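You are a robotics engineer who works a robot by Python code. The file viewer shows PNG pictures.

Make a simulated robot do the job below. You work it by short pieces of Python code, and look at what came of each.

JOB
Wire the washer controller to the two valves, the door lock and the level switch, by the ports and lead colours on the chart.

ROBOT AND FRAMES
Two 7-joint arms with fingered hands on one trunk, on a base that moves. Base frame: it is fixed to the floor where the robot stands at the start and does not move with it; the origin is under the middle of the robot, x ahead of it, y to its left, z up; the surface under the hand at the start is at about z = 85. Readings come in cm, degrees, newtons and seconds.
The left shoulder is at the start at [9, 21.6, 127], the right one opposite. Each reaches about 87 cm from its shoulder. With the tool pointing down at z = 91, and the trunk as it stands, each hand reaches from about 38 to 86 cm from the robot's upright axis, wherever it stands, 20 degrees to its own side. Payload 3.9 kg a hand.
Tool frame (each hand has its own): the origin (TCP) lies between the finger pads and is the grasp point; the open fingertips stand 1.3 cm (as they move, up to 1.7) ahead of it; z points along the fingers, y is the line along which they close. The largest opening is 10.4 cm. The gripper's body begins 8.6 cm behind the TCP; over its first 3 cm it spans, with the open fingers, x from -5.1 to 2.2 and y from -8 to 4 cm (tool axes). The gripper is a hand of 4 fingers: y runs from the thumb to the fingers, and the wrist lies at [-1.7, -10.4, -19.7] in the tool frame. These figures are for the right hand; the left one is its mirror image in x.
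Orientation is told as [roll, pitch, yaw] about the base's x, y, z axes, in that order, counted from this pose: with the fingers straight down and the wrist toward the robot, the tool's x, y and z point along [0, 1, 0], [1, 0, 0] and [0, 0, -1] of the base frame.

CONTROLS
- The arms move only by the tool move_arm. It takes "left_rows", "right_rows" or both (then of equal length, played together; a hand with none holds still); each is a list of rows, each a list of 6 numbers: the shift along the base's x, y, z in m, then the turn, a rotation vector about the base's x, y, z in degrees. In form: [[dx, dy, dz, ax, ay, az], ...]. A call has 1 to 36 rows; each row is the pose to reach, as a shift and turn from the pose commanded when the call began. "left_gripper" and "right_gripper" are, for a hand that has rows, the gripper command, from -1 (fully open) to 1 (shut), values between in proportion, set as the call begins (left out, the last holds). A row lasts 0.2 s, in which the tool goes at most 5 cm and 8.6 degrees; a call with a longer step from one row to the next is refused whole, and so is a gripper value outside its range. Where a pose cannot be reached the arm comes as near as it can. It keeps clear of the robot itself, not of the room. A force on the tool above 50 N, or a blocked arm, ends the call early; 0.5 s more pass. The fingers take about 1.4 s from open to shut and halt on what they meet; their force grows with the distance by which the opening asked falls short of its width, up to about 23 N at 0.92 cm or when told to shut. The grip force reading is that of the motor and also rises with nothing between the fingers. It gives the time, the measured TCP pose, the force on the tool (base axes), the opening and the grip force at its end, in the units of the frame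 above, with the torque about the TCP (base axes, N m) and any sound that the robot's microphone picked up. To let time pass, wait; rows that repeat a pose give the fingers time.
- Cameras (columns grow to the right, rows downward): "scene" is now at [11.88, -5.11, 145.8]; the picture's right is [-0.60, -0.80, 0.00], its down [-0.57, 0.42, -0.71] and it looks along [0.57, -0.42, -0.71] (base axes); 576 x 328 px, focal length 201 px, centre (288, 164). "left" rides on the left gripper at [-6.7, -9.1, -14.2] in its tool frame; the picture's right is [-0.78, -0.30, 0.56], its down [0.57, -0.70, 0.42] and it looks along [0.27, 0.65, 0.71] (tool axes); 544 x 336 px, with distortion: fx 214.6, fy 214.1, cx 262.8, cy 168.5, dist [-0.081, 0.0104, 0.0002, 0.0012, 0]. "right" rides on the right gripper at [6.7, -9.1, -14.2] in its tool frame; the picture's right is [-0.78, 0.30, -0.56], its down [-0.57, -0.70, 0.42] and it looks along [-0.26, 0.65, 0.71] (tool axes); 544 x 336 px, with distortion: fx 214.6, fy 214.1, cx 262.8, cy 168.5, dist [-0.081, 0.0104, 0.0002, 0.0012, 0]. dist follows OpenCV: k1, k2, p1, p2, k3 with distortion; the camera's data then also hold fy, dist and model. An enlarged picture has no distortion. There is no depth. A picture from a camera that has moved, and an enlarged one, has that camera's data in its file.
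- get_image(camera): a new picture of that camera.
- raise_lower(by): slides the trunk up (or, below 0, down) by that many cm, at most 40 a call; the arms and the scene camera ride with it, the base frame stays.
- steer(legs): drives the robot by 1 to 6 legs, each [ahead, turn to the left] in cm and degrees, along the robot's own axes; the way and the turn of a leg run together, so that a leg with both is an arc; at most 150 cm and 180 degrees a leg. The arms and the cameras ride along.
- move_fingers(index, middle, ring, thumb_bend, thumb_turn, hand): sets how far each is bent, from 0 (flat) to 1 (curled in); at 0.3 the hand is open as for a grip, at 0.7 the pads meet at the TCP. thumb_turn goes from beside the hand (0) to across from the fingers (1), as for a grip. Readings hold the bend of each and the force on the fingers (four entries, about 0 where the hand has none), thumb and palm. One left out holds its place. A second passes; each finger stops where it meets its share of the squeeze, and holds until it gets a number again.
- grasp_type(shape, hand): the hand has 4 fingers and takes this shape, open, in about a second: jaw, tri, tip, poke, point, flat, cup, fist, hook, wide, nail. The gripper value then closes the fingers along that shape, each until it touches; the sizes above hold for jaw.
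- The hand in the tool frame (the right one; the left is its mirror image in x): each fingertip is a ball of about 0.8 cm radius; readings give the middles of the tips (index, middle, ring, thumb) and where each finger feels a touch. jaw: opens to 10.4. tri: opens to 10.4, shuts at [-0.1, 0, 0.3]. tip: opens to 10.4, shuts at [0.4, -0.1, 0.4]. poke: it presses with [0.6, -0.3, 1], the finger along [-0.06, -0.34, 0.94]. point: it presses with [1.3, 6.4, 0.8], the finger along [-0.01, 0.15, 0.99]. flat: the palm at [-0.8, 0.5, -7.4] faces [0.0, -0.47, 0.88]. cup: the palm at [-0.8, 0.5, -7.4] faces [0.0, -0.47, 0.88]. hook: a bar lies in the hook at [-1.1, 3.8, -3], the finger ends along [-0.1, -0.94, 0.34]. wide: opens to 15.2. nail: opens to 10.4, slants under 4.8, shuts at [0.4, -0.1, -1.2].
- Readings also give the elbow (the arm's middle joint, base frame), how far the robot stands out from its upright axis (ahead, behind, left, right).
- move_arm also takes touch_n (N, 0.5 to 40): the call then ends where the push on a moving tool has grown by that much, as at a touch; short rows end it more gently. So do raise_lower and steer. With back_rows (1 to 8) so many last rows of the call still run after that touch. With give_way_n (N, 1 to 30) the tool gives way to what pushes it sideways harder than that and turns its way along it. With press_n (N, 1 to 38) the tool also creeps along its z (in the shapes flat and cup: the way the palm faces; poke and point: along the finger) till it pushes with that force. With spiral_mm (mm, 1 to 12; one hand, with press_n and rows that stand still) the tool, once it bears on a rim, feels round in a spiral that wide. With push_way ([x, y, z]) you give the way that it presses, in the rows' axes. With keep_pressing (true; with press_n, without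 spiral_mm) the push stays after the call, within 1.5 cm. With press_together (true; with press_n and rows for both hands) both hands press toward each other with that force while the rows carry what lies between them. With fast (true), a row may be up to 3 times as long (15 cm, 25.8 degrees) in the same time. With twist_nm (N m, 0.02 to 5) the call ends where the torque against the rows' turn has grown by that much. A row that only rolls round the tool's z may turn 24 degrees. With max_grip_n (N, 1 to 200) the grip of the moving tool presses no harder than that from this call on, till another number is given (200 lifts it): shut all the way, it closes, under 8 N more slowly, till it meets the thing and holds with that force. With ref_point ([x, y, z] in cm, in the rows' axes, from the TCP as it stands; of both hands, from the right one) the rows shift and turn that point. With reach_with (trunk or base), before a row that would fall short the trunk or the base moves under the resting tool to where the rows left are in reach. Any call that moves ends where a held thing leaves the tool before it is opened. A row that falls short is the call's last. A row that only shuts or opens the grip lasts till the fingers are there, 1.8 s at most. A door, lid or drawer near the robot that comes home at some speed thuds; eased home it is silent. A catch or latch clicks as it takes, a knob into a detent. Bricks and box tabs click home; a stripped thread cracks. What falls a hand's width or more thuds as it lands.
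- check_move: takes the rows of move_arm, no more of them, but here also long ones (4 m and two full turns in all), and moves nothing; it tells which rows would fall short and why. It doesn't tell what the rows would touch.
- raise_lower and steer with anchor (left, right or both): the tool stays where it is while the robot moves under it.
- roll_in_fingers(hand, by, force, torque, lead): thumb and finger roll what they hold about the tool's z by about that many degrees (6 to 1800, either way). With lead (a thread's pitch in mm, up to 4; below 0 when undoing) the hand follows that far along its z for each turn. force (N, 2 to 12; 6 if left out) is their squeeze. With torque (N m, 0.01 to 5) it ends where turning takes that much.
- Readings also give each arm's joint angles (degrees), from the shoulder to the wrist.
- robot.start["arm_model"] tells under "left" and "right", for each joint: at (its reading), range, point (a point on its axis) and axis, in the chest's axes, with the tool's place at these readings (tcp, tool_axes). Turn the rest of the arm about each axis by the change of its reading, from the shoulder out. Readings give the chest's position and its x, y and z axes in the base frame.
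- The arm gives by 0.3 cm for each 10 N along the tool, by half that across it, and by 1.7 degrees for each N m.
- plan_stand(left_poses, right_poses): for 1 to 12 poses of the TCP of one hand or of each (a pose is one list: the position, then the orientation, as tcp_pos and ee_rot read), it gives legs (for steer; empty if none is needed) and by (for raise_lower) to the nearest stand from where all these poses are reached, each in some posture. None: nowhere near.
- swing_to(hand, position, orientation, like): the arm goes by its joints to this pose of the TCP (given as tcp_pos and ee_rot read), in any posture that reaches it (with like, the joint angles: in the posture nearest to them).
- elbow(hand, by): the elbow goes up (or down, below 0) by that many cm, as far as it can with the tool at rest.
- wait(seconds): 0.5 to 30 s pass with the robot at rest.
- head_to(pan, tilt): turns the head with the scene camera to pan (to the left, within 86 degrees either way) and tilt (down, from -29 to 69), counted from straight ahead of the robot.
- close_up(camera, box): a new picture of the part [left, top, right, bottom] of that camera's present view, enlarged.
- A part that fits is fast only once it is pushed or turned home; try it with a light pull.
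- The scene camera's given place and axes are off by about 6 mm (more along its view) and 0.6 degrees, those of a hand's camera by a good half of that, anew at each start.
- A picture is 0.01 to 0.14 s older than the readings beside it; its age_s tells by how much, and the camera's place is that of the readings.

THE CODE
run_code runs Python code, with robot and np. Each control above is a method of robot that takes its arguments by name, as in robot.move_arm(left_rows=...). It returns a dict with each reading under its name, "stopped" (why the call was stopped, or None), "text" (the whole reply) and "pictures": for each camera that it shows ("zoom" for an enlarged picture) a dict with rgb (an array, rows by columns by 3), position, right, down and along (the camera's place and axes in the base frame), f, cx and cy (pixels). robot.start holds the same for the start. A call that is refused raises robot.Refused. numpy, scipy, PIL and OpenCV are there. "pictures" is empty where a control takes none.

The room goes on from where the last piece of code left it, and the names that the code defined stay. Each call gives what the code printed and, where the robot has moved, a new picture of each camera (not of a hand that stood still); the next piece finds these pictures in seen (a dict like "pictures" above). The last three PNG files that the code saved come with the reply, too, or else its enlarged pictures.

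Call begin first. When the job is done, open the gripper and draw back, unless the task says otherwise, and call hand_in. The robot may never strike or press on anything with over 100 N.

Request:
begin()

```text
The code runs in /workdir/runs/start0.
clock: 0.0
left_tcp_pos: [49.25, -6.61, 122.22]
left_ee_rot: [0.1, 0.0, 0.1]
left_ft_force: [0.3, -0.5, 0.3]
left_ft_torque: [0.01, 0.01, -0.02]
left_opening: 10.37
left_grip_force: 0.1
left_shape: jaw
left_bend: [0.3, 0.3, 0.3, 0.3, 0.98]
left_finger forces: [0.0, 0.1, 0.0, 0.0, 0.0, 0.0]
left_fingertips: [[-1.22, 5.87, 0.29], [1.11, 6.02, 0.47], [3.47, 6.0, 0.03], [-0.05, -6.0, 0.14]]
left_joint angles: [99.4, 41.0, -59.4, 97.4, -108.9, 97.3, -106.0]
left_elbow: [36.1, 28.41, 135.52]
right_tcp_pos: [41.14, -44.48, 114.53]
right_ee_rot: [0.0, 0.0, 0.0]
right_ft_force: [0.4, -0.1, -0.4]
right_ft_torque: [-0.04, 0.02, 0.02]
right_opening: 10.36
right_grip_force: 0.1
right_shape: jaw
right_bend: [0.3, 0.3, 0.3, 0.3, 0.98]
right_finger forces: [0.0, 0.0, 0.0, 0.0, 0.0, 0.1]
right_fingertips: [[1.24, 5.98, 0.31], [-1.04, 5.99, 0.39], [-3.48, 5.93, -0.01], [-0.02, -5.98, 0.08]]
right_joint angles: [-7.1, 53.3, 41.1, 134.7, 66.8, -101.3, 15.6]
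right_elbow: [5.76, -46.84, 108.76]
trunk travel left (down, up): [-70.0, 24.0]
robot x, y, heading: [-0.01, 0.12, -0.2]
stands out: [57.0, 23.5, 35.2, 54.0]
chest position: [-0.01, -0.03, 124.77]
chest axes: [[1.0, 0.0, -0.0002], [0.0, 1.0, 0.0001], [0.0002, -0.0001, 1.0]]
head pan, tilt: [-36.5, 45.1]
at 0 s; pictures: scene, right, left
```

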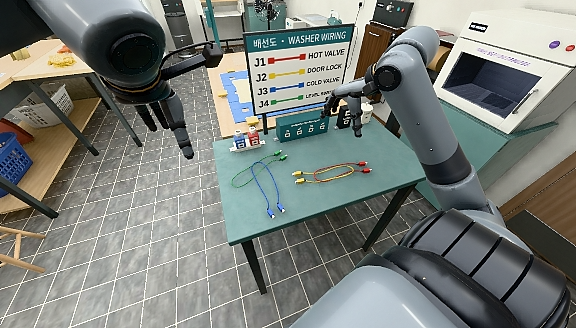

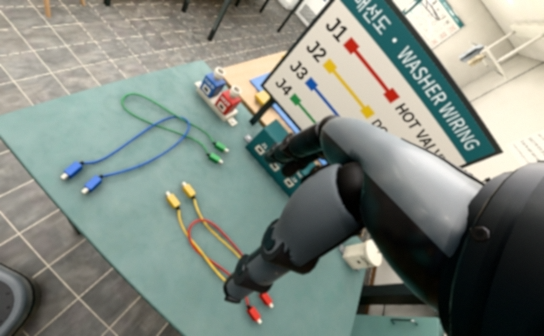

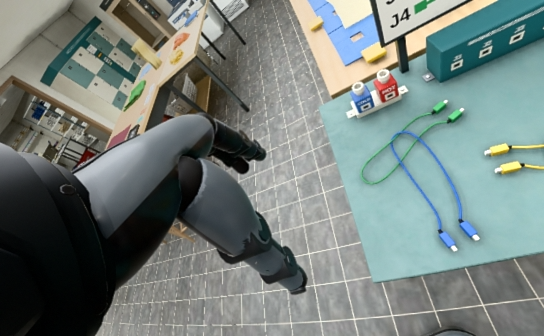

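```python
print(robot.start.keys())
print(robot.start['arm_model'])
for k,v in robot.start['pictures'].items():
    print(k,{a:b for a,b in v.items() if a!='rgb'})
a=robot.close_up(camera='scene',box=[230,20,380,120])
b=robot.close_up(camera='scene',box=[220,95,380,185])
c=robot.close_up(camera='scene',box=[220,135,380,225])
```

```text
dict_keys(['stopped', 'text', 'clock', 'left_tcp_pos', 'left_ee_rot', 'left_ft_force', 'left_ft_torque', 'left_opening', 'left_grip_force', 'left_shape', 'left_bend', 'left_finger forces', 'left_fingertips', 'left_joint angles', 'left_elbow', 'right_tcp_pos', 'right_ee_rot', 'right_ft_force', 'right_ft_torque', 'right_opening', 'right_grip_force', 'right_shape', 'right_bend', 'right_finger forces', 'right_fingertips', 'right_joint angles', 'right_elbow', 'trunk travel left (down, up)', 'robot x, y, heading', 'stands out', 'chest position', 'chest axes', 'head pan, tilt', 'pictures', 'arm_model'])
{'left': {'at': [99.36, 40.99, -59.39, 97.37, -108.88, 97.26, -105.96], 'range': [[-66.0, 170.0], [-23.0, 147.0], [-147.0, 147.0], [2.0, 144.0], [-164.0, 164.0], [-115.0, 115.0], [-172.0, 172.0]], 'point': [[6.98, 15.37, 0.01], [9.01, 21.62, 2.29], [16.84, 24.58, 4.56], [35.89, 28.76, 10.75], [40.2, 19.02, 14.53], [38.76, -4.78, 17.12], [42.07, -4.78, 12.73]], 'axis': [[0.0, -0.9554, -0.2954], [-0.1628, -0.2914, 0.9426], [-0.9027, -0.3416, -0.2615], [0.3429, -0.2041, -0.9169], [-0.1419, 0.9537, -0.2654], [0.7677, 0.2752, 0.5787], [-0.6019, 0.0002, 0.7985]], 'slides': [False, False, False, False, False, False, False], 'tcp': [49.21, -6.46, -2.54], 'tool_axes': [[-0.0001, 1.0, -0.0003], [1.0, 0.0001, 0.0001], [0.0001, -0.0003, -1.0]]}, 'right': {'at': [-7.13, 53.3, 41.08, 134.71, 66.84, -101.32, 15.58], 'range': [[-66.0, 170.0], [-23.0, 147.0], [-147.0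, 147.0], [2.0, 144.0], [-164.0, 164.0], [-115.0, 115.0], [-172.0, 172.0]], 'point': [[6.98, -15.34, 0.01], [6.73, -22.28, 0.03], [5.86, -29.22, -5.11], [6.2, -46.67, -15.79], [14.6, -46.37, -8.22], [30.66, -46.2, 9.58], [33.97, -46.2, 5.19]], 'axis': [[0.0, -0.9553, 0.2957], [-0.9923, 0.0367, 0.1184], [-0.1002, -0.8, -0.5916], [-0.597, -0.4274, 0.679], [0.6362, 0.2634, 0.7252], [0.2145, -0.9632, 0.1617], [0.6018, 0.0, -0.7986]], 'slides': [False, False, False, False, False, False, False], 'tcp': [41.11, -44.52, -10.07], 'tool_axes': [[0.0, 1.0, 0.0], [1.0, 0.0, 0.0], [0.0, 0.0, -1.0]]}}
scene {'position': array([ 11.88,  -5.11, 145.8 ]), 'right': array([-0.5951, -0.8037,  0.    ]), 'down': array([-0.5694,  0.4217, -0.7056]), 'along': array([ 0.5671, -0.4199, -0.7086]), 'f': 201.0, 'cx': 288.0, 'cy': 164.0, 'age_s': 0.019}
right {'position': array([ 32.09, -37.93, 128.85]), 'right': array([ 0.2958, -0.7763,  0.5565]), 'down': array([-0.701 , -0.5723, -0.4256]), 'along': array([ 0.6489, -0.2642, -0.7136]), 'f': 214.6, 'cx': 262.8, 'cy': 168.5, 'fy': 214.1, 'dist': array([-0.081 ,  0.0104,  0.0002,  0.0012,  0.    ]), 'model': 'radial', 'age_s': 0.042}
left {'position': array([ 40.22, -13.18, 136.28]), 'right': array([-0.2953, -0.7758, -0.5576]), 'down': array([-0.7019,  0.5722, -0.4242]), 'along': array([ 0.6481,  0.2662, -0.7135]), 'f': 214.6, 'cx': 262.8, 'cy': 168.5, 'fy': 214.1, 'dist': array([-0.081 ,  0.0104,  0.0002,  0.0012,  0.    ]), 'model': 'radial', 'age_s': 0.021}
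at 0 s; pictures: 002_zoom.png, 003_zoom.png, 004_zoom.png
```

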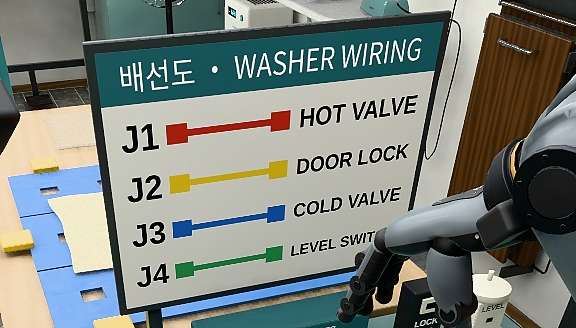

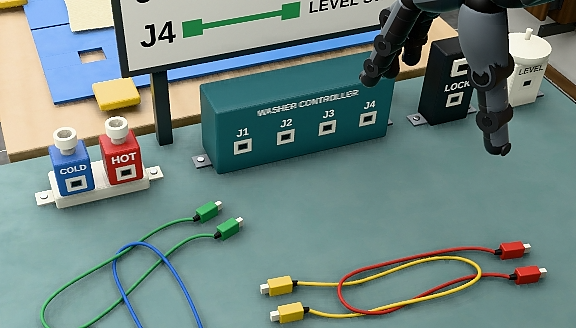

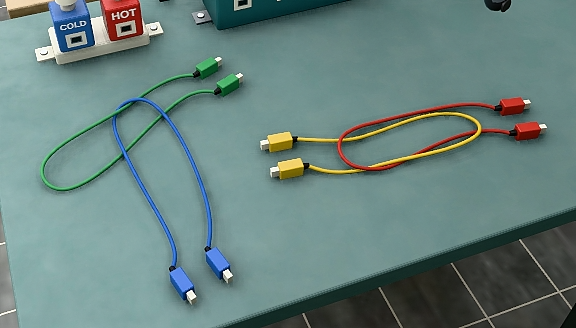

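```python
import cv2
from PIL import Image
def ray(p,u,v):
    if 'dist' in p and p.get('dist') is not None:
        K=np.array([[p['f'],0,p['cx']],[0,p.get('fy',p['f']),p['cy']],[0,0,1.]])
        x,y=cv2.undistortPoints(np.array([[[u,v]]],float),K,np.array(p['dist'],float))[0,0]
    else:
        x,y=(u-p['cx'])/p['f'],(v-p['cy'])/p['f']
    d=np.array(p['along'])+x*np.array(p['right'])+y*np.array(p['down'])
    return np.array(p['position'],float),d/np.linalg.norm(d)
def onz(p,u,v,z=85):
    o,d=ray(p,u,v); return o+d*(z-o[2])/d[2]
def proj(p,X):
    q=np.array(X,float)-np.array(p['position'])
    x,y,z=q@p['right'],q@p['down'],q@p['along']
    if 'dist' in p and p.get('dist') is not None:
        K=np.array([[p['f'],0,p['cx']],[0,p.get('fy',p['f']),p['cy']],[0,0,1.]])
        return cv2.projectPoints(np.array([[x,y,z]]),np.zeros(3),np.zeros(3),K,np.array(p['dist'],float))[0][0,0]
    return np.array([p['cx']+p['f']*x/z,p['cy']+p['f']*y/z])
def tri(obs):
    A=np.zeros((3,3));b=np.zeros(3)
    for p,u,v in obs:
        o,d=ray(p,u,v);M=np.eye(3)-np.outer(d,d);A+=M;b+=M@o
    X=np.linalg.solve(A,b)
    res=[np.linalg.norm(np.cross(X-ray(p,u,v)[0],ray(p,u,v)[1])) for p,u,v in obs]
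    return X,res
np.set_printoptions(precision=2,suppress=True)
S0=robot.start['pictures']
print(b['pictures'].keys(), {k:v for k,v in b['pictures']['zoom'].items() if k!='rgb'})
for n,(u,v) in dict(fl=(228,245),fr=(427,178),bl=(213,141)).items(): print(n,onz(S0['scene'],u,v))
z1=robot.close_up(camera='left',box=[335,55,425,125])
z2=robot.close_up(camera='left',box=[420,10,544,100])
z3=robot.close_up(camera='scene',box=[320,95,385,140])
```

```text
dict_keys(['zoom']) {'position': array([ 11.88,  -5.11, 145.8 ]), 'right': array([-0.6, -0.8,  0. ]), 'down': array([-0.57,  0.42, -0.71]), 'along': array([ 0.57, -0.42, -0.71]), 'f': 723.7, 'cx': 244.8, 'cy': 250.4, 'age_s': 0.019}
fl [43.43 -5.73 85.  ]
fr [ 21.18 -81.04  85.  ]
bl [ 94.61 -21.4   85.  ]
at 0 s; pictures: 005_zoom.png, 006_zoom.png, 007_zoom.png
```

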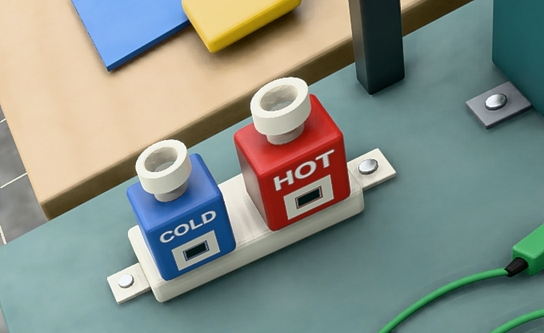

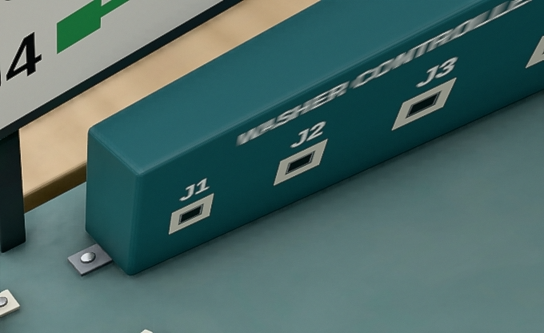

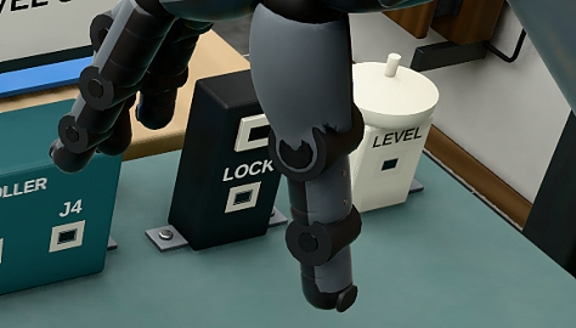

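```python
Z1=z1['pictures']['zoom'];Z2=z2['pictures']['zoom'];Z3=z3['pictures']['zoom'];B=b['pictures']['zoom'];C=c['pictures']['zoom']
print('cold',tri([(Z1,196,250),(B,78,183)]))
print('hot',tri([(Z1,309,197),(B,126,172)]))
print('J1',tri([(Z2,191,214),(B,243,146)]))
print('J2',tri([(Z2,300,163),(B,286,136)]))
print('J3',tri([(Z2,423,104),(B,328,127)]))
print('screw',tri([(Z2,88,258),(B,201,158)]))
for n,(u,v) in dict(g1=(208,67),g2=(229,84),b1=(182,283),b2=(218,263),y1=(280,142),y2=(289,168),r1=(512,106),r2=(528,130)).items(): print(n,onz(C,u,v,86))
z4=robot.close_up(camera='left',box=[420,85,490,135])
z5=robot.close_up(camera='left',box=[420,205,500,265])
z6=robot.close_up(camera='left',box=[474,130,544,190])
```

```text
cold (array([ 79.74, -29.35,  88.22]), [np.float64(0.29530031545785274), np.float64(0.2953003154578318)])
hot (array([ 78.25, -35.4 ,  88.02]), [np.float64(0.18981059832678052), np.float64(0.18981059832677713)])
J1 (array([ 74.69, -51.18,  87.14]), [np.float64(0.16251055824926736), np.float64(0.1625105582492433)])
J2 (array([ 73.03, -57.21,  87.11]), [np.float64(0.1714388542207352), np.float64(0.17143885422073465)])
J3 (array([ 71.69, -63.68,  86.65]), [np.float64(0.1175685988045925), np.float64(0.11756859880457006)])
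screw (array([ 78.94, -47.04,  84.33]), [np.float64(0.2628341751271851), np.float64(0.2628341751271892)])
g1 [ 67.95 -40.98  86.  ]
g2 [ 63.93 -41.28  86.  ]
b1 [ 44.46 -21.9   86.  ]
b2 [ 44.23 -25.86  86.  ]
y1 [ 52.92 -40.37  86.  ]
y2 [ 49.4 -38.8  86. ]
r1 [ 41.24 -65.64  86.  ]
r2 [ 37.68 -64.01  86.  ]
at 0 s; pictures: 008_zoom.png, 009_zoom.png, 010_zoom.png
```

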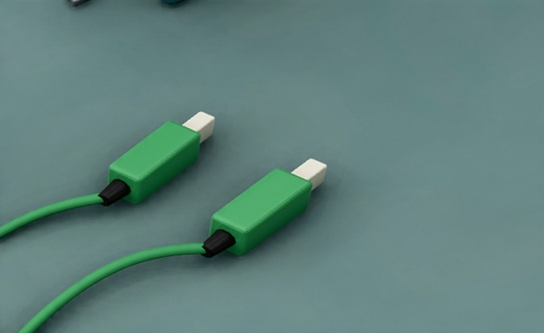

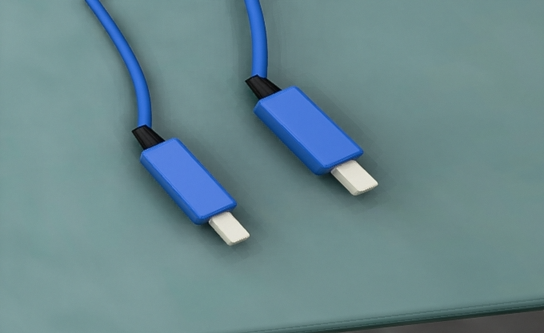

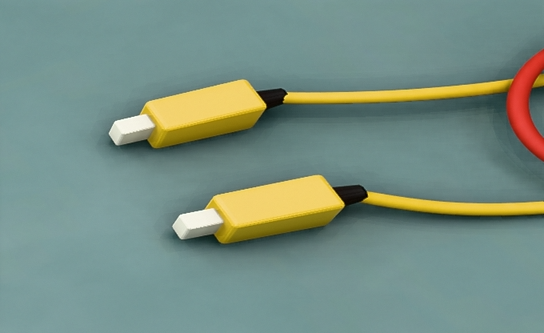

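```python
def show(r,h):
    print(h,'pos',r[h+'_tcp_pos'],'rot',r[h+'_ee_rot'],'F',r[h+'_ft_force'],'T',r[h+'_ft_torque'],'open',r[h+'_opening'],'grip',r[h+'_grip_force'],'stopped',r['stopped'])
def fing(r,h):
    print('  bend',r[h+'_bend'],'tips',r[h+'_fingertips'],'ff',r[h+'_finger forces'])
r=robot.grasp_type(shape='tri',hand='left');show(r,'left');fing(r,'left')
Z=[[0,0,0,0,0,0]]
for g in (0,0.3,0.5,0.65):
    r=robot.move_arm(left_rows=Z*3,left_gripper=g);print(g);show(r,'left');fing(r,'left')
r=robot.grasp_type(shape='tip',hand='right');show(r,'right');fing(r,'right')
for g in (0,0.3,0.5,0.65):
    r=robot.move_arm(right_rows=Z*3,right_gripper=g);print(g);show(r,'right');fing(r,'right')
print(r['text'])
```

```text
left pos [49.24, -6.61, 122.22] rot [0.1, 0.0, 0.1] F [-0.1, -0.5, 0.5] T [-0.01, -0.02, 0.0] open 10.38 grip 0.1 stopped None
  bend [0.3, 0.3, 0.92, 0.3, 0.98] tips [[-1.22, 5.87, 0.29], [1.11, 6.02, 0.47], [3.0, -0.68, -4.91], [-0.05, -6.0, 0.14]] ff [0.0, 0.0, 0.1, 0.0, 0.0, 0.1]
0
left pos [49.24, -6.61, 122.22] rot [0.1, 0.0, 0.1] F [0.2, 0.8, 0.6] T [0.0, -0.01, -0.03] open 5.09 grip 0.1 stopped None
  bend [0.5, 0.5, 0.95, 0.52, 1.0] tips [[-0.97, 3.49, 0.42], [1.05, 3.41, 0.42], [3.07, -0.71, -5.38], [-0.07, -3.47, 0.33]] ff [0.0, 0.1, 0.0, 0.0, 0.0, 0.0]
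0.3
left pos [49.24, -6.61, 122.22] rot [0.1, 0.0, 0.1] F [0.1, 0.1, 0.4] T [0.03, -0.02, -0.01] open 3.59 grip 0.0 stopped None
  bend [0.56, 0.56, 0.95, 0.56, 1.0] tips [[-0.89, 2.58, 0.34], [1.11, 2.66, 0.4], [3.07, -0.71, -5.38], [0.05, -2.75, 0.36]] ff [0.0, 0.1, 0.0, 0.1, 0.0, 0.0]
0.5
left pos [49.24, -6.61, 122.22] rot [0.1, 0.0, 0.1] F [-0.4, -0.6, 0.1] T [0.01, -0.01, 0.02] open 2.27 grip 0.1 stopped None
  bend [0.6, 0.6, 0.95, 0.61, 1.0] tips [[-0.87, 2.1, 0.45], [1.13, 2.01, 0.42], [3.07, -0.71, -5.38], [-0.08, -2.13, 0.35]] ff [0.0, 0.0, 0.0, 0.0, 0.0, 0.1]
0.65
left pos [49.24, -6.61, 122.22] rot [0.1, 0.0, 0.1] F [-0.4, 0.8, -1.0] T [0.0, 0.0, -0.02] open 1.75 grip 0.1 stopped None
  bend [0.63, 0.63, 0.95, 0.64, 1.0] tips [[-0.83, 1.71, 0.33], [1.18, 1.75, 0.45], [3.07, -0.71, -5.38], [-0.04, -1.7, 0.27]] ff [0.0, 0.0, 0.0, 0.0, 0.0, 0.1]
right pos [41.13, -44.48, 114.54] rot [0.0, 0.0, 0.0] F [-0.3, 0.6, -0.3] T [0.02, -0.01, 0.06] open 9.8 grip 0.0 stopped None
  bend [0.32, 0.92, 0.93, 0.3, 0.98] tips [[1.2, 5.82, 0.33], [-1.12, -0.38, -4.4], [-3.05, -0.77, -4.98], [-0.02, -5.98, 0.08]] ff [0.0, 0.0, 0.1, 0.0, 0.1, 0.0]
0
right pos [41.14, -44.48, 114.54] rot [0.0, 0.0, 0.0] F [-1.0, 0.9, -0.1] T [-0.01, 0.0, -0.02] open 5.02 grip 0.0 stopped None
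  bend [0.51, 0.93, 0.95, 0.51, 1.0] tips [[0.97, 3.2, 0.39], [-1.1, -0.33, -4.56], [-3.01, -0.72, -5.37], [-0.01, -3.42, 0.29]] ff [0.0, 0.0, 0.0, 0.1, 0.0, 0.0]
0.3
right pos [41.14, -44.48, 114.54] rot [0.0, 0.0, 0.0] F [-0.1, -0.4, -0.7] T [0.0, 0.0, 0.02] open 3.6 grip 0.0 stopped None
  bend [0.57, 0.93, 0.95, 0.57, 1.0] tips [[0.92, 2.48, 0.39], [-1.11, -0.39, -4.5], [-3.01, -0.72, -5.37], [-0.01, -2.66, 0.29]] ff [0.0, 0.1, 0.1, 0.0, 0.0, 0.0]
0.5
right pos [41.14, -44.48, 114.54] rot [0.0, 0.0, 0.0] F [-0.4, -1.2, -0.7] T [0.04, -0.03, -0.04] open 2.63 grip 0.0 stopped None
  bend [0.61, 0.93, 0.95, 0.6, 1.0] tips [[0.97, 2.03, 0.37], [-1.15, -0.41, -4.61], [-3.01, -0.72, -5.37], [-0.04, -2.07, 0.29]] ff [0.1, 0.1, 0.1, 0.0, 0.0, 0.0]
0.65
right pos [41.14, -44.48, 114.54] rot [0.0, 0.0, 0.0] F [0.8, -0.1, -0.8] T [0.03, 0.01, -0.03] open 1.93 grip 0.0 stopped None
  bend [0.64, 0.93, 0.95, 0.62, 1.0] tips [[0.85, 1.64, 0.4], [-1.15, -0.41, -4.61], [-3.01, -0.72, -5.37], [-0.02, -1.84, 0.18]] ff [0.0, 0.0, 0.1, 0.0, 0.1, 0.0]
clock: 13.8
left_tcp_pos: [49.24, -6.61, 122.22]
left_ee_rot: [0.1, 0.0, 0.1]
left_ft_force: [-0.2, -0.5, -0.5]
left_mean force: [-0.25, 0.0, -0.04]
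left_ft_torque: [0.0, -0.03, 0.0]
left_opening: 1.79
left_grip_force: 0.0
left_shape: tri
left_bend: [0.63, 0.63, 0.95, 0.64, 1.0]
left_finger forces: [0.0, 0.0, 0.0, 0.0, 0.2, 0.1]
left_fingertips: [[-0.83, 1.71, 0.33], [1.18, 1.75, 0.45], [3.07, -0.71, -5.38], [-0.04, -1.7, 0.27]]
left_joint angles: [99.4, 41.0, -59.4, 97.4, -108.9, 97.3, -106.0]
left_elbow: [36.1, 28.41, 135.52]
right_tcp_pos: [41.14, -44.48, 114.54]
right_ee_rot: [0.0, 0.0, 0.0]
right_ft_force: [0.8, -0.1, -0.8]
right_mean force: [0.11, -0.1, 0.05]
right_ft_torque: [0.03, 0.01, -0.03]
right_opening: 1.93
right_grip_force: 0.0
right_shape: tip
right_bend: [0.64, 0.93, 0.95, 0.62, 1.0]
right_finger forces: [0.0, 0.0, 0.1, 0.0, 0.1, 0.0]
right_fingertips: [[0.85, 1.64, 0.4], [-1.15, -0.41, -4.61], [-3.01, -0.72, -5.37], [-0.02, -1.84, 0.18]]
right_joint angles: [-7.1, 53.3, 41.1, 134.7, 66.8, -101.3, 15.6]
right_elbow: [5.76, -46.84, 108.76]
right joints allow a turn about the tool's z of: [160.0, -120.0]
trunk travel left (down, up): [-70.0, 24.0]
robot x, y, heading: [-0.01, 0.12, -0.2]
stands out: [54.9, 23.5, 35.2, 54.0]
chest position: [-0.01, -0.03, 124.77]
chest axes: [[1.0, 0.0, -0.0001], [0.0, 1.0, 0.0002], [0.0001, -0.0002, 1.0]]
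head pan, tilt: [-36.5, 45.1]
at 14 s; pictures: scene, right, left
```

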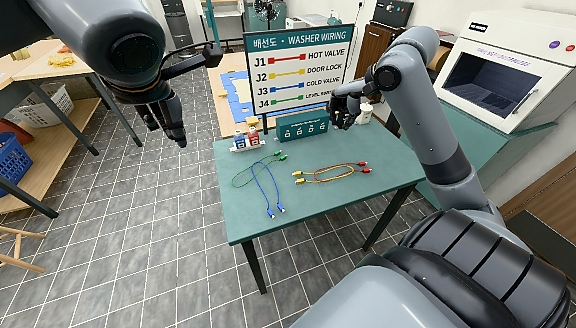

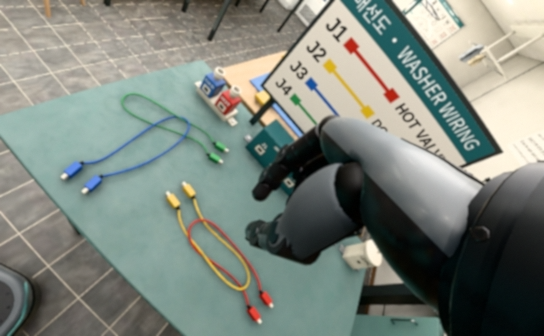

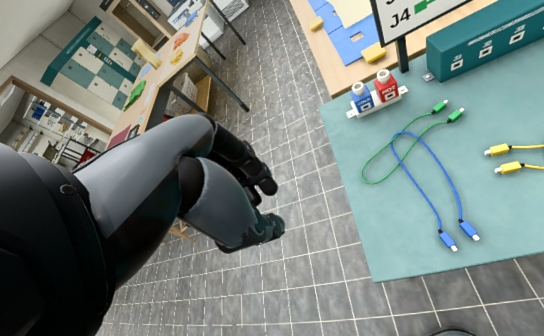

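```python
from scipy.spatial.transform import Rotation as Rot
from scipy.optimize import least_squares
AM=robot.start['arm_model']
R0=np.array([[0,1,0],[1,0,0],[0,0,-1.]]).T
def Rof(rpy): return Rot.from_euler('xyz',rpy,degrees=True).as_matrix()@R0
def rpyof(R): return Rot.from_matrix(R@R0.T).as_euler('xyz',degrees=True)
def rodr(a,t):
    K=np.array([[0,-a[2],a[1]],[a[2],0,-a[0]],[-a[1],a[0],0]]);return np.eye(3)+np.sin(t)*K+(1-np.cos(t))*K@K
MD={}
for h in AM:
    m=AM[h];ax=np.array(m['axis']);ax/=np.linalg.norm(ax,axis=1)[:,None]
    MD[h]=dict(at=np.array(m['at']),rg=np.array(m['range']),pt=np.array(m['point']),ax=ax,tcp=np.array(m['tcp']),R=Rot.from_matrix(np.array(m['tool_axes']).T).as_matrix())
def fk(h,q,full=False):
    m=MD[h];R=np.eye(3);t=np.zeros(3);pts=[];axs=[]
    for i in range(7):
        pts.append(R@m['pt'][i]+t);axs.append(R@m['ax'][i])
        Ri=rodr(m['ax'][i],np.radians(q[i]-m['at'][i]))
        t=t+R@(m['pt'][i]-Ri@m['pt'][i]);R=R@Ri
    p=R@m['tcp']+t;Rt=R@m['R']
    return (p,Rt,np.array(pts),np.array(axs)) if full else (p,Rt)
def ik(h,p,R,q0,n=80,center=0.15):
    m=MD[h];q=np.array(q0,float);lo,hi=m['rg'][:,0],m['rg'][:,1];mid=(lo+hi)/2;half=(hi-lo)/2
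    for it in range(n):
        pp,RR,pts,axs=fk(h,q,True)
        e=np.r_[p-pp,20*Rot.from_matrix(R@RR.T).as_rotvec()]
        J=np.vstack([np.cross(axs,pp-pts).T,20*axs.T])
        Ji=J.T@np.linalg.inv(J@J.T+(4 if it<n-10 else .1)*np.eye(6))
        dq=Ji@e
        if it<n-10:
            g=-((q-mid)/half)**5*center
            dq+=(np.eye(7)-np.linalg.pinv(J)@J)@g*2
        dq=np.degrees(dq);s=np.abs(dq).max()
        if s>20:dq*=20/s
        q=np.clip(q+dq,lo,hi)
    pp,RR=fk(h,q);err=np.linalg.norm(np.r_[p-pp,20*Rot.from_matrix(R@RR.T).as_rotvec()])
    return q,err,np.min(np.minimum(q-lo,hi-q))
rng=np.random.default_rng(0)
def iks(h,p,R,k=8):
    m=MD[h];out=[]
    for i in range(k):
        q0=rng.uniform(m['rg'][:,0]*.8,m['rg'][:,1]*.8);q0[:4]=np.array([45,45,0,70])+rng.normal(0,30,4)
        q,e,mg=ik(h,p,R,q0,50)
        if e<.1: out.append((mg,q))
    out.sort(key=lambda a:-a[0]);return out
import time
t=time.time()
for (x,y,z) in [(65,20,-30),(65,0,-30),(65,40,-30),(50,0,-30)]:
    print(x,y,z)
    for yaw in range(-180,180,30):
        o=iks('left',np.array([x,y,z]),Rof([0,0,yaw]),6)
        print('  ',yaw,(round(o[0][0]),o[0][1].round()) if o else None)
print(time.time()-t)
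```

```text
65 20 -30
   -180 None
   -150 None
   -120 (16, array([  73.,   29.,  -52.,   30.,  104.,  -99., -107.]))
   -90 (41, array([ 67.,  48., -78.,  43., -47.,  72.,  85.]))
   -60 (51, array([ 61.,  59., -71.,  64., -59.,  50., 121.]))
   -30 (47, array([ 34.,  46., -32.,  97.,  52., -64.,   8.]))
   0 (42, array([ 43.,  56., -53., 102.,  37., -64.,  57.]))
   30 (38, array([ 61.,  56., -75., 101.,  38., -77.,  97.]))
   60 (36, array([  90.,   46., -100.,   72., -111.,   79.,  -70.]))
   90 (24, array([  90.,   35., -104.,   52.,  -97.,   91.,  -54.]))
   120 (11, array([  86.,   21., -100.,   23.,  -91.,  104.,  -44.]))
   150 None
65 0 -30
   -180 None
   -150 None
   -120 None
   -90 (44, array([ 63.,  25., -49.,  63.,  90., -71., -52.]))
   -60 (51, array([ 51.,  28., -45.,  82.,  63., -64., -12.]))
   -30 (52, array([ 51.,  31., -54.,  90.,  40., -63.,  32.]))
   0 (45, array([ 66.,  35., -76.,  91.,  37., -70.,  79.]))
   30 (46, array([  95.,   25., -101.,   64., -110.,   69.,  -83.]))
   60 (31, array([  95.,   12., -104.,   43., -100.,   84.,  -67.]))
   90 (14, array([  87.,   -7.,  -93.,   25.,   78., -101.,  138.]))
   120 None
   150 None
65 40 -30
   -180 None
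   -150 None
   -120 None
   -90 None
   -60 (44, array([ 48.,  61., -38.,  60., 105., -71., -62.]))
   -30 (49, array([ 28.,  54., -14.,  81.,  71., -66., -22.]))
   0 (52, array([ 27.,  64., -29.,  92.,  52., -56.,  27.]))
   30 (49, array([  69.,   77.,  -83.,   78., -115.,   49., -119.]))
   60 (37, array([ 58.,  68., -74.,  91.,  47., -78., 106.]))
   90 (25, array([ 73.,  59., -89.,  78.,  64., -90., 129.]))
   120 (20, array([  81.,   42., -101.,   28.,  -95.,   95.,  -58.]))
   150 None
50 0 -30
   -180 (16, array([  81.,   25.,  -78.,   72.,  118.,  -99., -117.]))
   -150 (35, array([ 84.,  33., -99.,  63., -42.,  80.,  62.]))
   -120 (46, array([ 68.,  42., -77.,  75., -60.,  69.,  94.]))
   -90 (51, array([ 76.,  53., -92.,  90., -57.,  41., 121.]))
   -60 (26, array([ 26.,  28., -38., 118.,  43., -77.,  -1.]))
   -30 (35, array([  84.,   54.,  -90.,  109., -123.,   47., -121.]))
   0 (20, array([ 17.,   6., -44., 113., -11., -95.,  47.]))
   30 (9, array([  11.,  -14.,  -25.,  113.,  141.,  103., -139.]))
   60 (0, array([  17.,  -22.,  -22.,  103.,  123.,  115., -117.]))
   90 (21, array([ 103.,   17., -111.,   70.,  -78.,   94.,  -24.]))
   120 (15, array([  98.,   14., -111.,   57.,  -65.,  100.,   -7.]))
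   150 (13, array([  92.,   16., -106.,   49.,  -56.,  102.,   14.]))
13.905948162078857
at 14 s; pictures: none, as the robot has not moved
```

```python
def save(p,name,scale=1):
    im=Image.fromarray(np.asarray(p['rgb']).astype('uint8'))
    if scale!=1: im=im.resize((int(im.width*scale),int(im.height*scale)),Image.LANCZOS)
    im.save(name)
zz=robot.close_up(camera='scene',box=[285,145,381,200])['pictures']['zoom'];save(zz,'ry.png',1.6)
r=robot.head_to(pan=-80,tilt=50);P1=r['pictures']['scene'];save(P1,'h1.png',1.6)
r=robot.head_to(pan=-10,tilt=69);P2=r['pictures']['scene'];save(P2,'h2.png',1.6)
```

```text
Traceback (most recent call last):
  File "code6", line 7, in <module>
    r=robot.head_to(pan=-80,tilt=50);P1=r['pictures']['scene'];save(P1,'h1.png',1.6)
                                        ~~~~~~~~~~~~~^^^^^^^^^
KeyError: 'scene'
at 15 s; pictures: scene, ry.png
```

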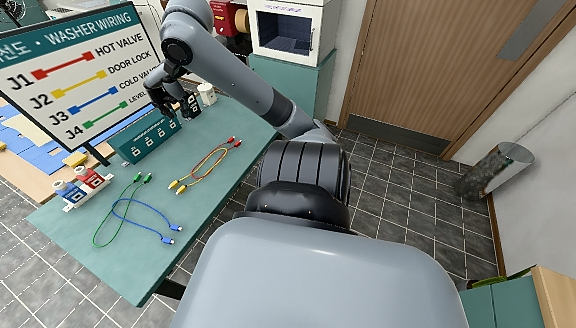

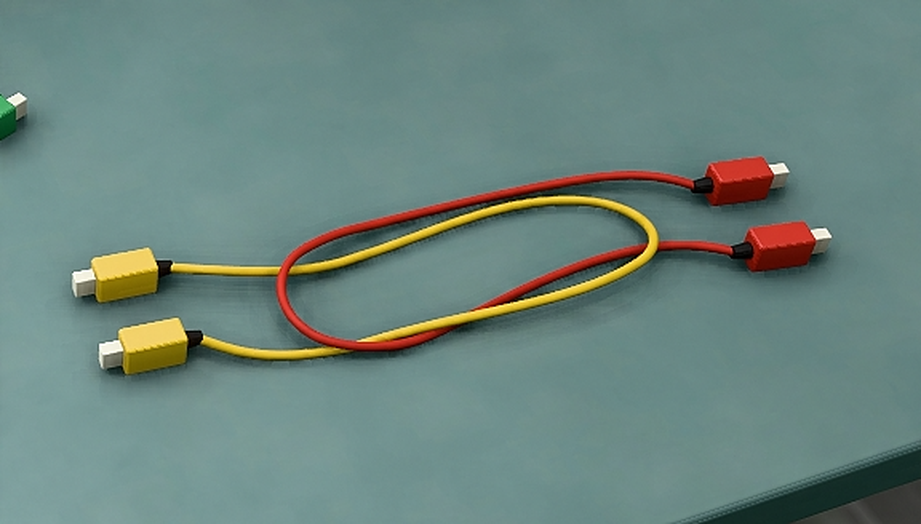

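```python
def img(c): return robot.get_image(camera=c)['pictures'][c]
def zoom(c,box): return robot.close_up(camera=c,box=[float(x) for x in box])['pictures']['zoom']
P1=img('scene');save(P1,'h1.png',1.6)
r=robot.head_to(pan=-10,tilt=69);P2=img('scene');save(P2,'h2.png',1.6)
r=robot.head_to(pan=80,tilt=40);P3=img('scene');save(P3,'h3.png',1.6)
r=robot.head_to(pan=-30,tilt=45)
print(r['text'])
```

```text
clock: 21.4
left_tcp_pos: [49.24, -6.61, 122.22]
left_ee_rot: [0.1, 0.0, 0.1]
left_ft_force: [-1.1, -0.4, 0.1]
left_ft_torque: [0.03, -0.01, 0.02]
left_opening: 1.79
left_grip_force: 0.1
left_shape: tri
left_bend: [0.63, 0.63, 0.95, 0.64, 1.0]
left_finger forces: [0.0, 0.1, 0.0, 0.0, 0.0, 0.1]
left_fingertips: [[-0.83, 1.71, 0.33], [1.18, 1.75, 0.45], [3.07, -0.71, -5.38], [-0.04, -1.7, 0.27]]
left_joint angles: [99.4, 41.0, -59.4, 97.4, -108.9, 97.3, -106.0]
left_elbow: [36.1, 28.41, 135.52]
right_tcp_pos: [41.14, -44.48, 114.54]
right_ee_rot: [0.0, 0.0, 0.0]
right_ft_force: [0.2, -0.2, -0.5]
right_ft_torque: [0.02, -0.03, 0.01]
right_opening: 1.99
right_grip_force: 0.0
right_shape: tip
right_bend: [0.63, 0.93, 0.95, 0.62, 1.0]
right_finger forces: [0.0, 0.0, 0.0, 0.0, 0.0, 0.0]
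right_fingertips: [[0.85, 1.64, 0.4], [-1.08, -0.32, -4.62], [-3.01, -0.72, -5.37], [-0.02, -1.84, 0.18]]
right_joint angles: [-7.1, 53.3, 41.1, 134.7, 66.8, -101.3, 15.6]
right_elbow: [5.76, -46.84, 108.76]
trunk travel left (down, up): [-70.0, 24.0]
robot x, y, heading: [-0.01, 0.12, -0.2]
stands out: [54.9, 23.5, 35.2, 54.0]
chest position: [-0.01, -0.03, 124.77]
chest axes: [[1.0, 0.0, -0.0001], [0.0, 1.0, 0.0001], [0.0001, -0.0001, 1.0]]
head pan, tilt: [-30.0, 45.0]
at 21 s; pictures: scene, h1.png, h2.png, h3.png
```

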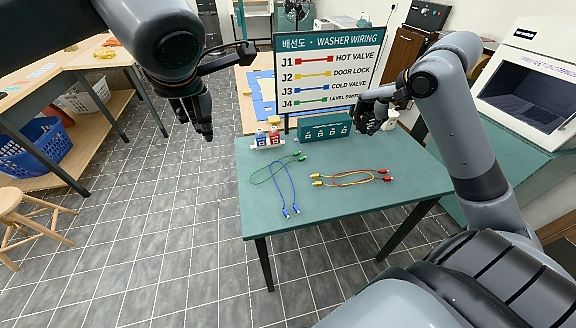

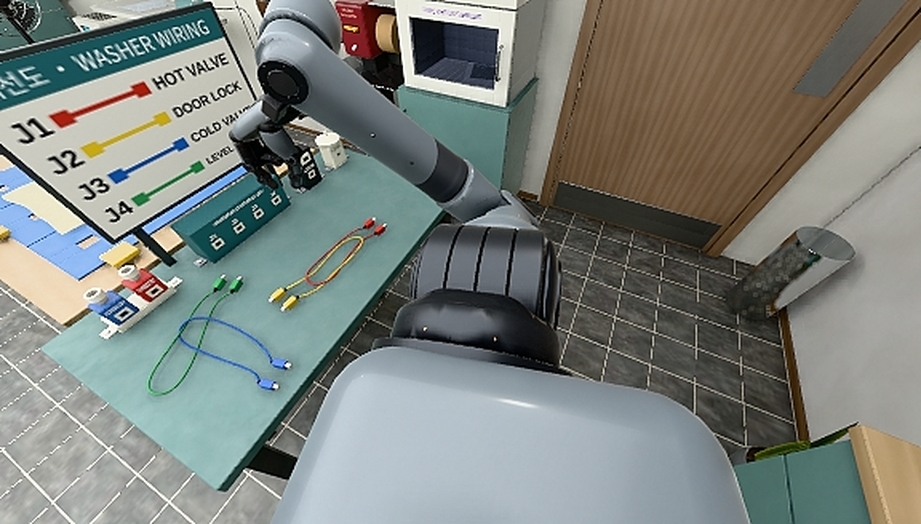

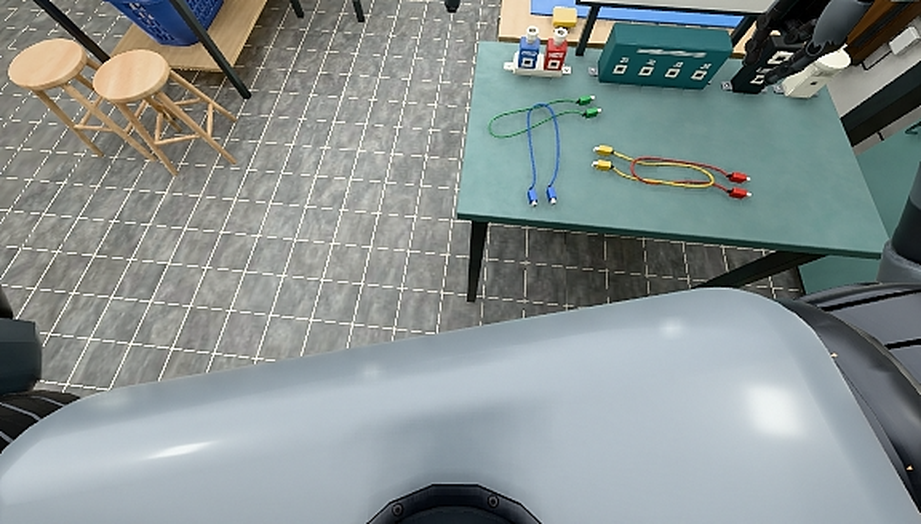

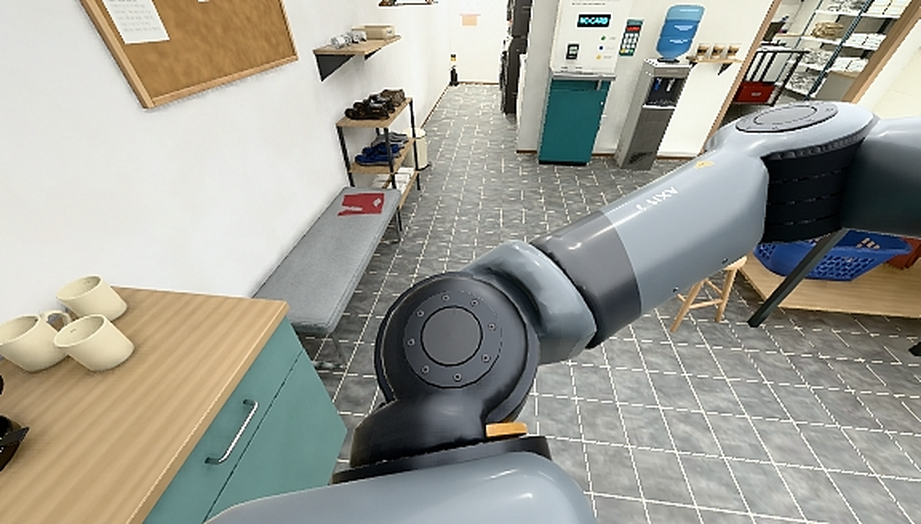

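```python
TH=-13.8
def Rz(a): return Rot.from_euler('z',a,degrees=True).as_matrix()
def T(p): return Rz(-TH)@np.array(p,float)
def Bs(p): return Rz(TH)@np.array(p,float)
for n,p,u,v,z in [('counterL',P3,290,303,90),('counterL2',P3,150,515,90),('counterR',P1,850,428,90),('counterR2',P1,885,520,90),('cab',P1,507,108,88),('cabfloor',P1,520,200,0),('bin',P1,750,310,0),('door',P1,710,255,0),
  ('fl',P2,457,212,85),('fr',P2,880,257,85),('bl',P2,478,42,85),('br',P2,830,88,85),('leg',P2,471,302,0)]:
    X=onz(p,u/1.6,v/1.6,z);print(n,X,T(X))
```

```text
counterL [-24.4   67.42  90.  ] [-39.78  59.66  90.  ]
counterL2 [-34.67  28.08  90.  ] [-40.36  19.    90.  ]
counterR [-51.29 -30.88  90.  ] [-42.44 -42.22  90.  ]
counterR2 [-49.24 -19.12  90.  ] [-43.26 -30.32  90.  ]
cab [  10.66 -135.62   88.  ] [  42.71 -129.16   88.  ]
cabfloor [  -3.52 -191.89    0.  ] [  42.35 -187.19    0.  ]
bin [-127.39 -122.34    0.  ] [ -94.53 -149.19    0.  ]
door [-118.93 -159.85    0.  ] [ -77.37 -183.6     0.  ]
fl [44.05 -6.15 85.  ] [44.25  4.54 85.  ]
fr [ 19.85 -85.34  85.  ] [ 39.63 -78.14  85.  ]
bl [ 93.55 -20.33  85.  ] [95.7   2.57 85.  ]
br [  62.3  -101.96   85.  ] [ 84.82 -84.16  85.  ]
leg [ 45.79 -11.95   0.  ] [47.32 -0.68  0.  ]
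at 21 s; pictures: none, as the robot has not moved
```

```python
TH=-16.
pts=dict(cold=(79.74,-29.35),hot=(78.25,-35.4),J1=(74.69,-51.18),J2=(73.03,-57.21),J3=(71.69,-63.68),J4=(69.8,-69.7),lock=(65.5,-85),level=(62.5,-95),
 g1=(67.95,-40.98),g2=(63.93,-41.28),b1=(44.46,-21.9),b2=(44.23,-25.86),y1=(52.92,-40.37),y2=(49.4,-38.8),r1=(41.24,-65.64),r2=(37.68,-64.01))
tp={k:T([*v,0])[:2] for k,v in pts.items()};print(tp)
def Rplug(h,phi,tilt=0):
    # plug direction phi (deg, base); index side forward; tilt>0 leans the wrist back from the nose
    f=np.array([np.cos(np.radians(phi)),np.sin(np.radians(phi)),0]);dn=np.array([0,0,-1.])
    t=np.radians(tilt);z=dn*np.cos(t)+f*np.sin(t);x=f*np.cos(t)-dn*np.sin(t)
    if h=='left':x=-x
    return np.column_stack([x,np.cross(z,x),z])
jobs=[('left','cold',0),('left','hot',0),('left','J1',0),('left','J3',0),('left','J4',0),('left','level',0),('right','J2',0),('right','J4',0),('right','lock',0),('right','level',0),
('left','g1',-65),('left','g2',-65),('right','g1',-65),('left','b1',-160),('left','b2',-160),('right','y1',100),('right','y2',100),('left','r1',-85),('left','r2',-85)]
print([j[0][0]+j[1] for j in jobs])
t=time.time()
for su,sv,cz in [(15,-42,125),(15,-42,115),(20,-42,120),(15,-55,120)]:
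    row=[]
    for h,n,phi in jobs:
        p=np.array([tp[n][0]-su-(2 if phi==0 else 0),tp[n][1]-sv,(88 if phi==0 else 86)-cz])
        o=iks(h,p,Rplug(h,phi,8),6)
        row.append(round(o[0][0]) if o else None)
    print(su,sv,cz,row)
print(time.time()-t)
```

```text
{'cold': array([84.74, -6.23]), 'hot': array([ 84.98, -12.46]), 'J1': array([ 85.9 , -28.61]), 'J2': array([ 85.97, -34.86]), 'J3': array([ 86.47, -41.45]), 'J4': array([ 86.31, -47.76]), 'lock': array([ 86.39, -63.65]), 'level': array([ 86.26, -74.09]), 'g1': array([ 76.61, -20.66]), 'g2': array([ 72.83, -22.06]), 'b1': array([48.77, -8.8 ]), 'b2': array([ 49.64, -12.67]), 'y1': array([ 62.  , -24.22]), 'y2': array([ 58.18, -23.68]), 'r1': array([ 57.74, -51.73]), 'r2': array([ 53.86, -51.14])}
['lcold', 'lhot', 'lJ1', 'lJ3', 'lJ4', 'llevel', 'rJ2', 'rJ4', 'rlock', 'rlevel', 'lg1', 'lg2', 'rg1', 'lb1', 'lb2', 'ry1', 'ry2', 'lr1', 'lr2']
15 -42 125 [42, 40, 24, None, None, None, None, None, 35, 40, 42, 40, None, 43, 39, 35, 35, 33, 27]
15 -42 115 [34, 17, 28, None, None, None, None, 17, 28, 32, 34, 25, None, 26, 31, 43, 33, 35, 29]
20 -42 120 [35, 33, 8, 21, None, None, None, 7, 30, 33, 32, 26, None, 26, 27, 29, 33, 33, 28]
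15 -55 120 [44, 40, 33, 28, 16, None, None, None, 18, 16, 42, 37, None, 37, 39, 14, 12, 19, 13]
21.213063955307007
at 21 s; pictures: none, as the robot has not moved
```

```python
print('post',T(onz(Z1,380,88,85)))
tgt=Bs([12,-42,0]);hd=np.degrees(np.arctan2(-tgt[1],-tgt[0]));d=np.hypot(tgt[0],tgt[1]);print(tgt,hd,d)
r=robot.steer(legs=[[0,hd],[-d,0]]);print(r['stopped'],r['robot x, y, heading'])
r=robot.steer(legs=[[0,TH-r['robot x, y, heading'][2]]]);print(r['stopped'],r['robot x, y, heading'])
r=robot.head_to(pan=0,tilt=45)
print(r['text'])
```

```text
post [ 93.28 -19.1   85.  ]
[ -0.04 -43.68   0.  ] 89.94539590092286 43.68065933568312
None [-0.61, -43.76, 89.2]
None [0.05, -43.88, -13.9]
clock: 34.6
left_tcp_pos: [45.92, -61.54, 122.2]
left_ee_rot: [0.1, 0.1, -13.7]
left_ft_force: [-0.2, -0.3, -0.7]
left_ft_torque: [0.0, 0.0, 0.02]
left_opening: 1.79
left_grip_force: 0.1
left_shape: tri
left_bend: [0.63, 0.63, 0.95, 0.64, 1.0]
left_finger forces: [0.0, 0.0, 0.0, 0.0, 0.0, 0.0]
left_fingertips: [[-0.83, 1.71, 0.33], [1.18, 1.75, 0.45], [3.07, -0.71, -5.38], [-0.04, -1.7, 0.27]]
left_joint angles: [99.4, 41.0, -59.4, 97.4, -108.8, 97.2, -105.9]
left_elbow: [41.34, -23.99, 135.66]
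right_tcp_pos: [29.06, -96.71, 114.72]
right_ee_rot: [0.0, -0.1, -13.7]
right_ft_force: [-0.4, -0.7, -0.5]
right_ft_torque: [0.01, -0.01, -0.01]
right_opening: 1.99
right_grip_force: 0.0
right_shape: tip
right_bend: [0.63, 0.93, 0.95, 0.62, 1.0]
right_finger forces: [0.1, 0.0, 0.0, 0.0, 0.1, 0.0]
right_fingertips: [[0.85, 1.64, 0.4], [-1.08, -0.32, -4.62], [-3.01, -0.72, -5.37], [-0.02, -1.84, 0.18]]
right_joint angles: [-7.0, 53.4, 41.2, 134.7, 66.9, -101.4, 15.6]
right_elbow: [-5.42, -90.49, 108.91]
trunk travel left (down, up): [-70.0, 24.0]
robot x, y, heading: [0.05, -43.88, -13.9]
stands out: [54.9, 23.5, 35.2, 54.0]
chest position: [-0.34, -43.7, 124.73]
chest axes: [[0.9717, -0.2362, -0.0001], [0.2362, 0.9717, 0.0002], [0.0001, -0.0002, 1.0]]
head pan, tilt: [-0.1, 45.0]
at 35 s; pictures: scene, right, left
```

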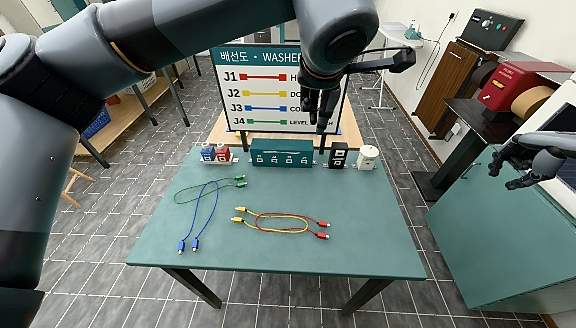

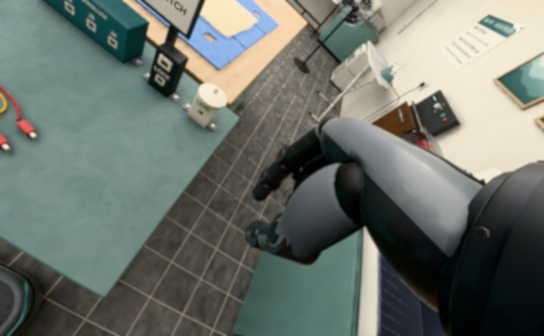

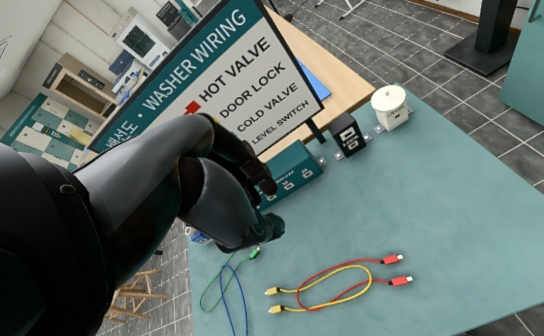

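```python
Sa=img('scene')
fl=onz(Sa,126,263);fr=onz(Sa,427,278);print(fl,fr,np.degrees(np.arctan2(*(fl-fr)[[1,0]]))-90)
A1=zoom('scene',[192,125,288,180]);A2=zoom('scene',[240,125,336,180]);A3=zoom('scene',[300,125,396,180])
save(A1,'a1.png',1.6);save(A2,'a2.png',1.6);save(A3,'a3.png',1.6)
La=zoom('left',[320,80,420,160])
```

```text
[43.98 -6.7  85.  ] [ 20.18 -87.79  85.  ] -16.357335622151552
at 35 s; pictures: a1.png, a2.png, a3.png
```

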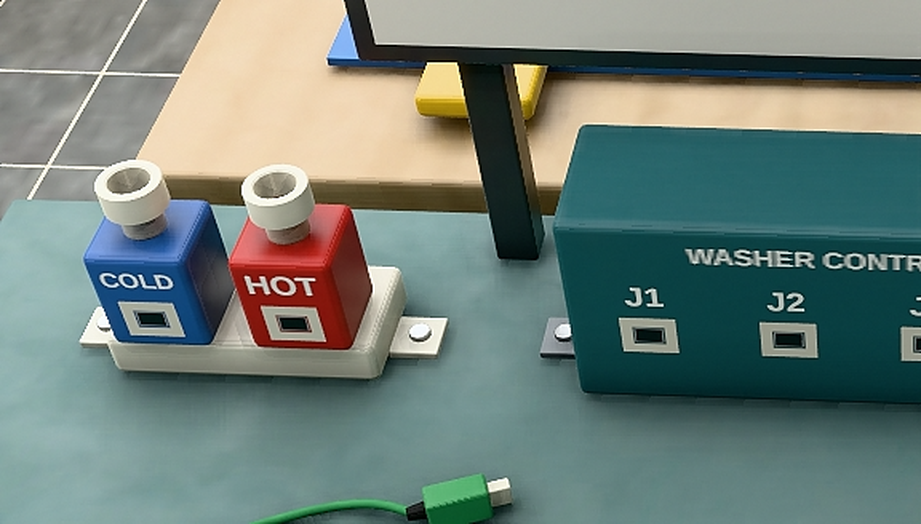

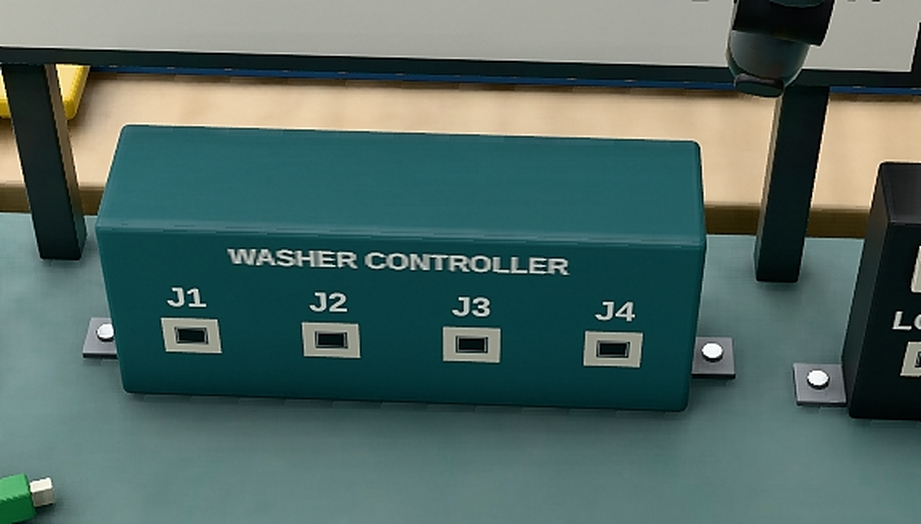

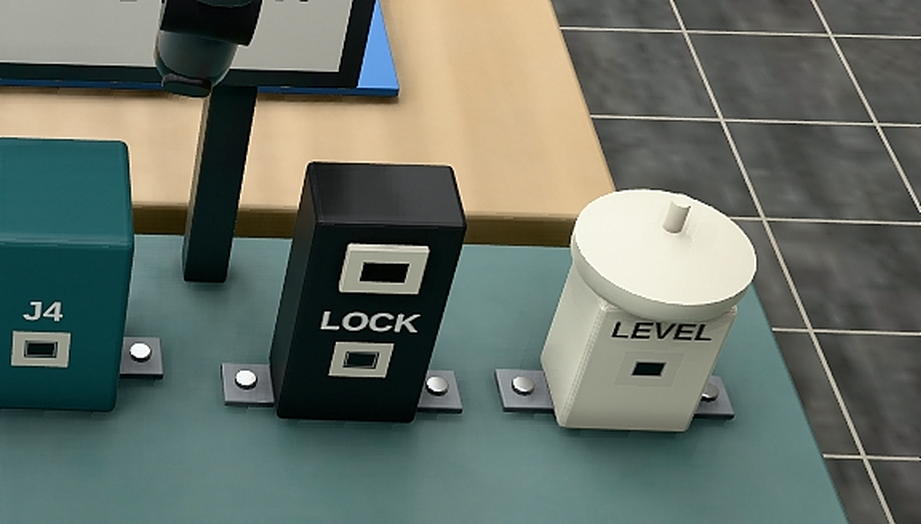

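```python
TH=-16.4
r=robot.steer(legs=[[0,-2.5],[8,0]]);print(r['stopped'],r['robot x, y, heading'],r['chest axes'],r['stands out'])
ST={'r':r}
def upd(r):
    ST['r']=r;return r
def pose(h,r=None):
    r=r or ST['r'];return np.array(r[h+'_tcp_pos'],float),Rof(r[h+'_ee_rot'])
def chest(r=None):
    r=r or ST['r'];return np.array(r['chest position']),np.array(r['chest axes']).T
def q_of(h): return np.array(ST['r'][h+'_joint angles'])
def ikw(h,p,R,q0=None,k=8):
    c,Rc=chest()
    if q0 is None: return iks(h,Rc.T@(p-c),Rc.T@R,k)
    return ik(h,Rc.T@(p-c),Rc.T@R,q0)
c_,Rc_=chest()
for h in ('left','right'):
    p,R=fk(h,q_of(h));print(h,Rc_@p+c_,rpyof(Rc_@R),pose(h)[0],r[h+'_ee_rot'],T(pose(h)[0]))
print(T(c_))
for n,Z_,u,v in [('cold',A1,152,319),('hot',A1,293,323),('J1',A2,191,335),('J2',A2,331,340),('J3',A2,471,344),('J4',A2,613,349),('lock',A3,361,359),('level',A3,649,369)]:
    print(n,T(onz(Z_,u/1.6,v/1.6,88.3)))
for n,Z_,u,v in [('cbl',A2,124,392),('cbr',A2,686,410),('lockb',A3,345,419),('levb',A3,625,430),('valb',A1,250,375),('post',A2,778,281)]:
    print(n,T(onz(Z_,u/1.6,v/1.6,85)))
```

```text
None [6.94, -46.03, -16.3] [[0.9599, -0.2803, 0.0], [0.2803, 0.9599, 0.0002], [0.0, -0.0002, 1.0]] [54.9, 24.2, 35.2, 54.0]
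left [ 52.57 -65.94 122.17] [ -0.02   0.01 -16.39] [ 52.64 -65.94 122.22] [0.0, 0.2, -16.3] [ 69.12 -48.39 122.22]
right [  34.19 -100.19  114.69] [  0.07   0.03 -16.23] [  34.05 -100.15  114.71] [-0.1, 0.1, -16.3] [ 60.94 -86.46 114.71]
[ 19.87 -42.03 124.7 ]
cold [84.81 -5.1  88.3 ]
hot [ 84.84 -11.32  88.3 ]
J1 [ 84.81 -26.93  88.3 ]
J2 [ 84.79 -33.01  88.3 ]
J3 [ 84.82 -39.06  88.3 ]
J4 [ 84.79 -45.16  88.3 ]
lock [ 84.82 -58.84  88.3 ]
level [ 84.78 -70.99  88.3 ]
cbl [ 84.44 -23.66  85.  ]
cbr [ 84.49 -48.55  85.  ]
lockb [ 84.42 -58.66  85.  ]
levb [ 84.32 -70.76  85.  ]
valb [84.81 -8.61 85.  ]
post [ 93.15 -53.19  85.  ]
at 37 s; pictures: scene, right, left
```

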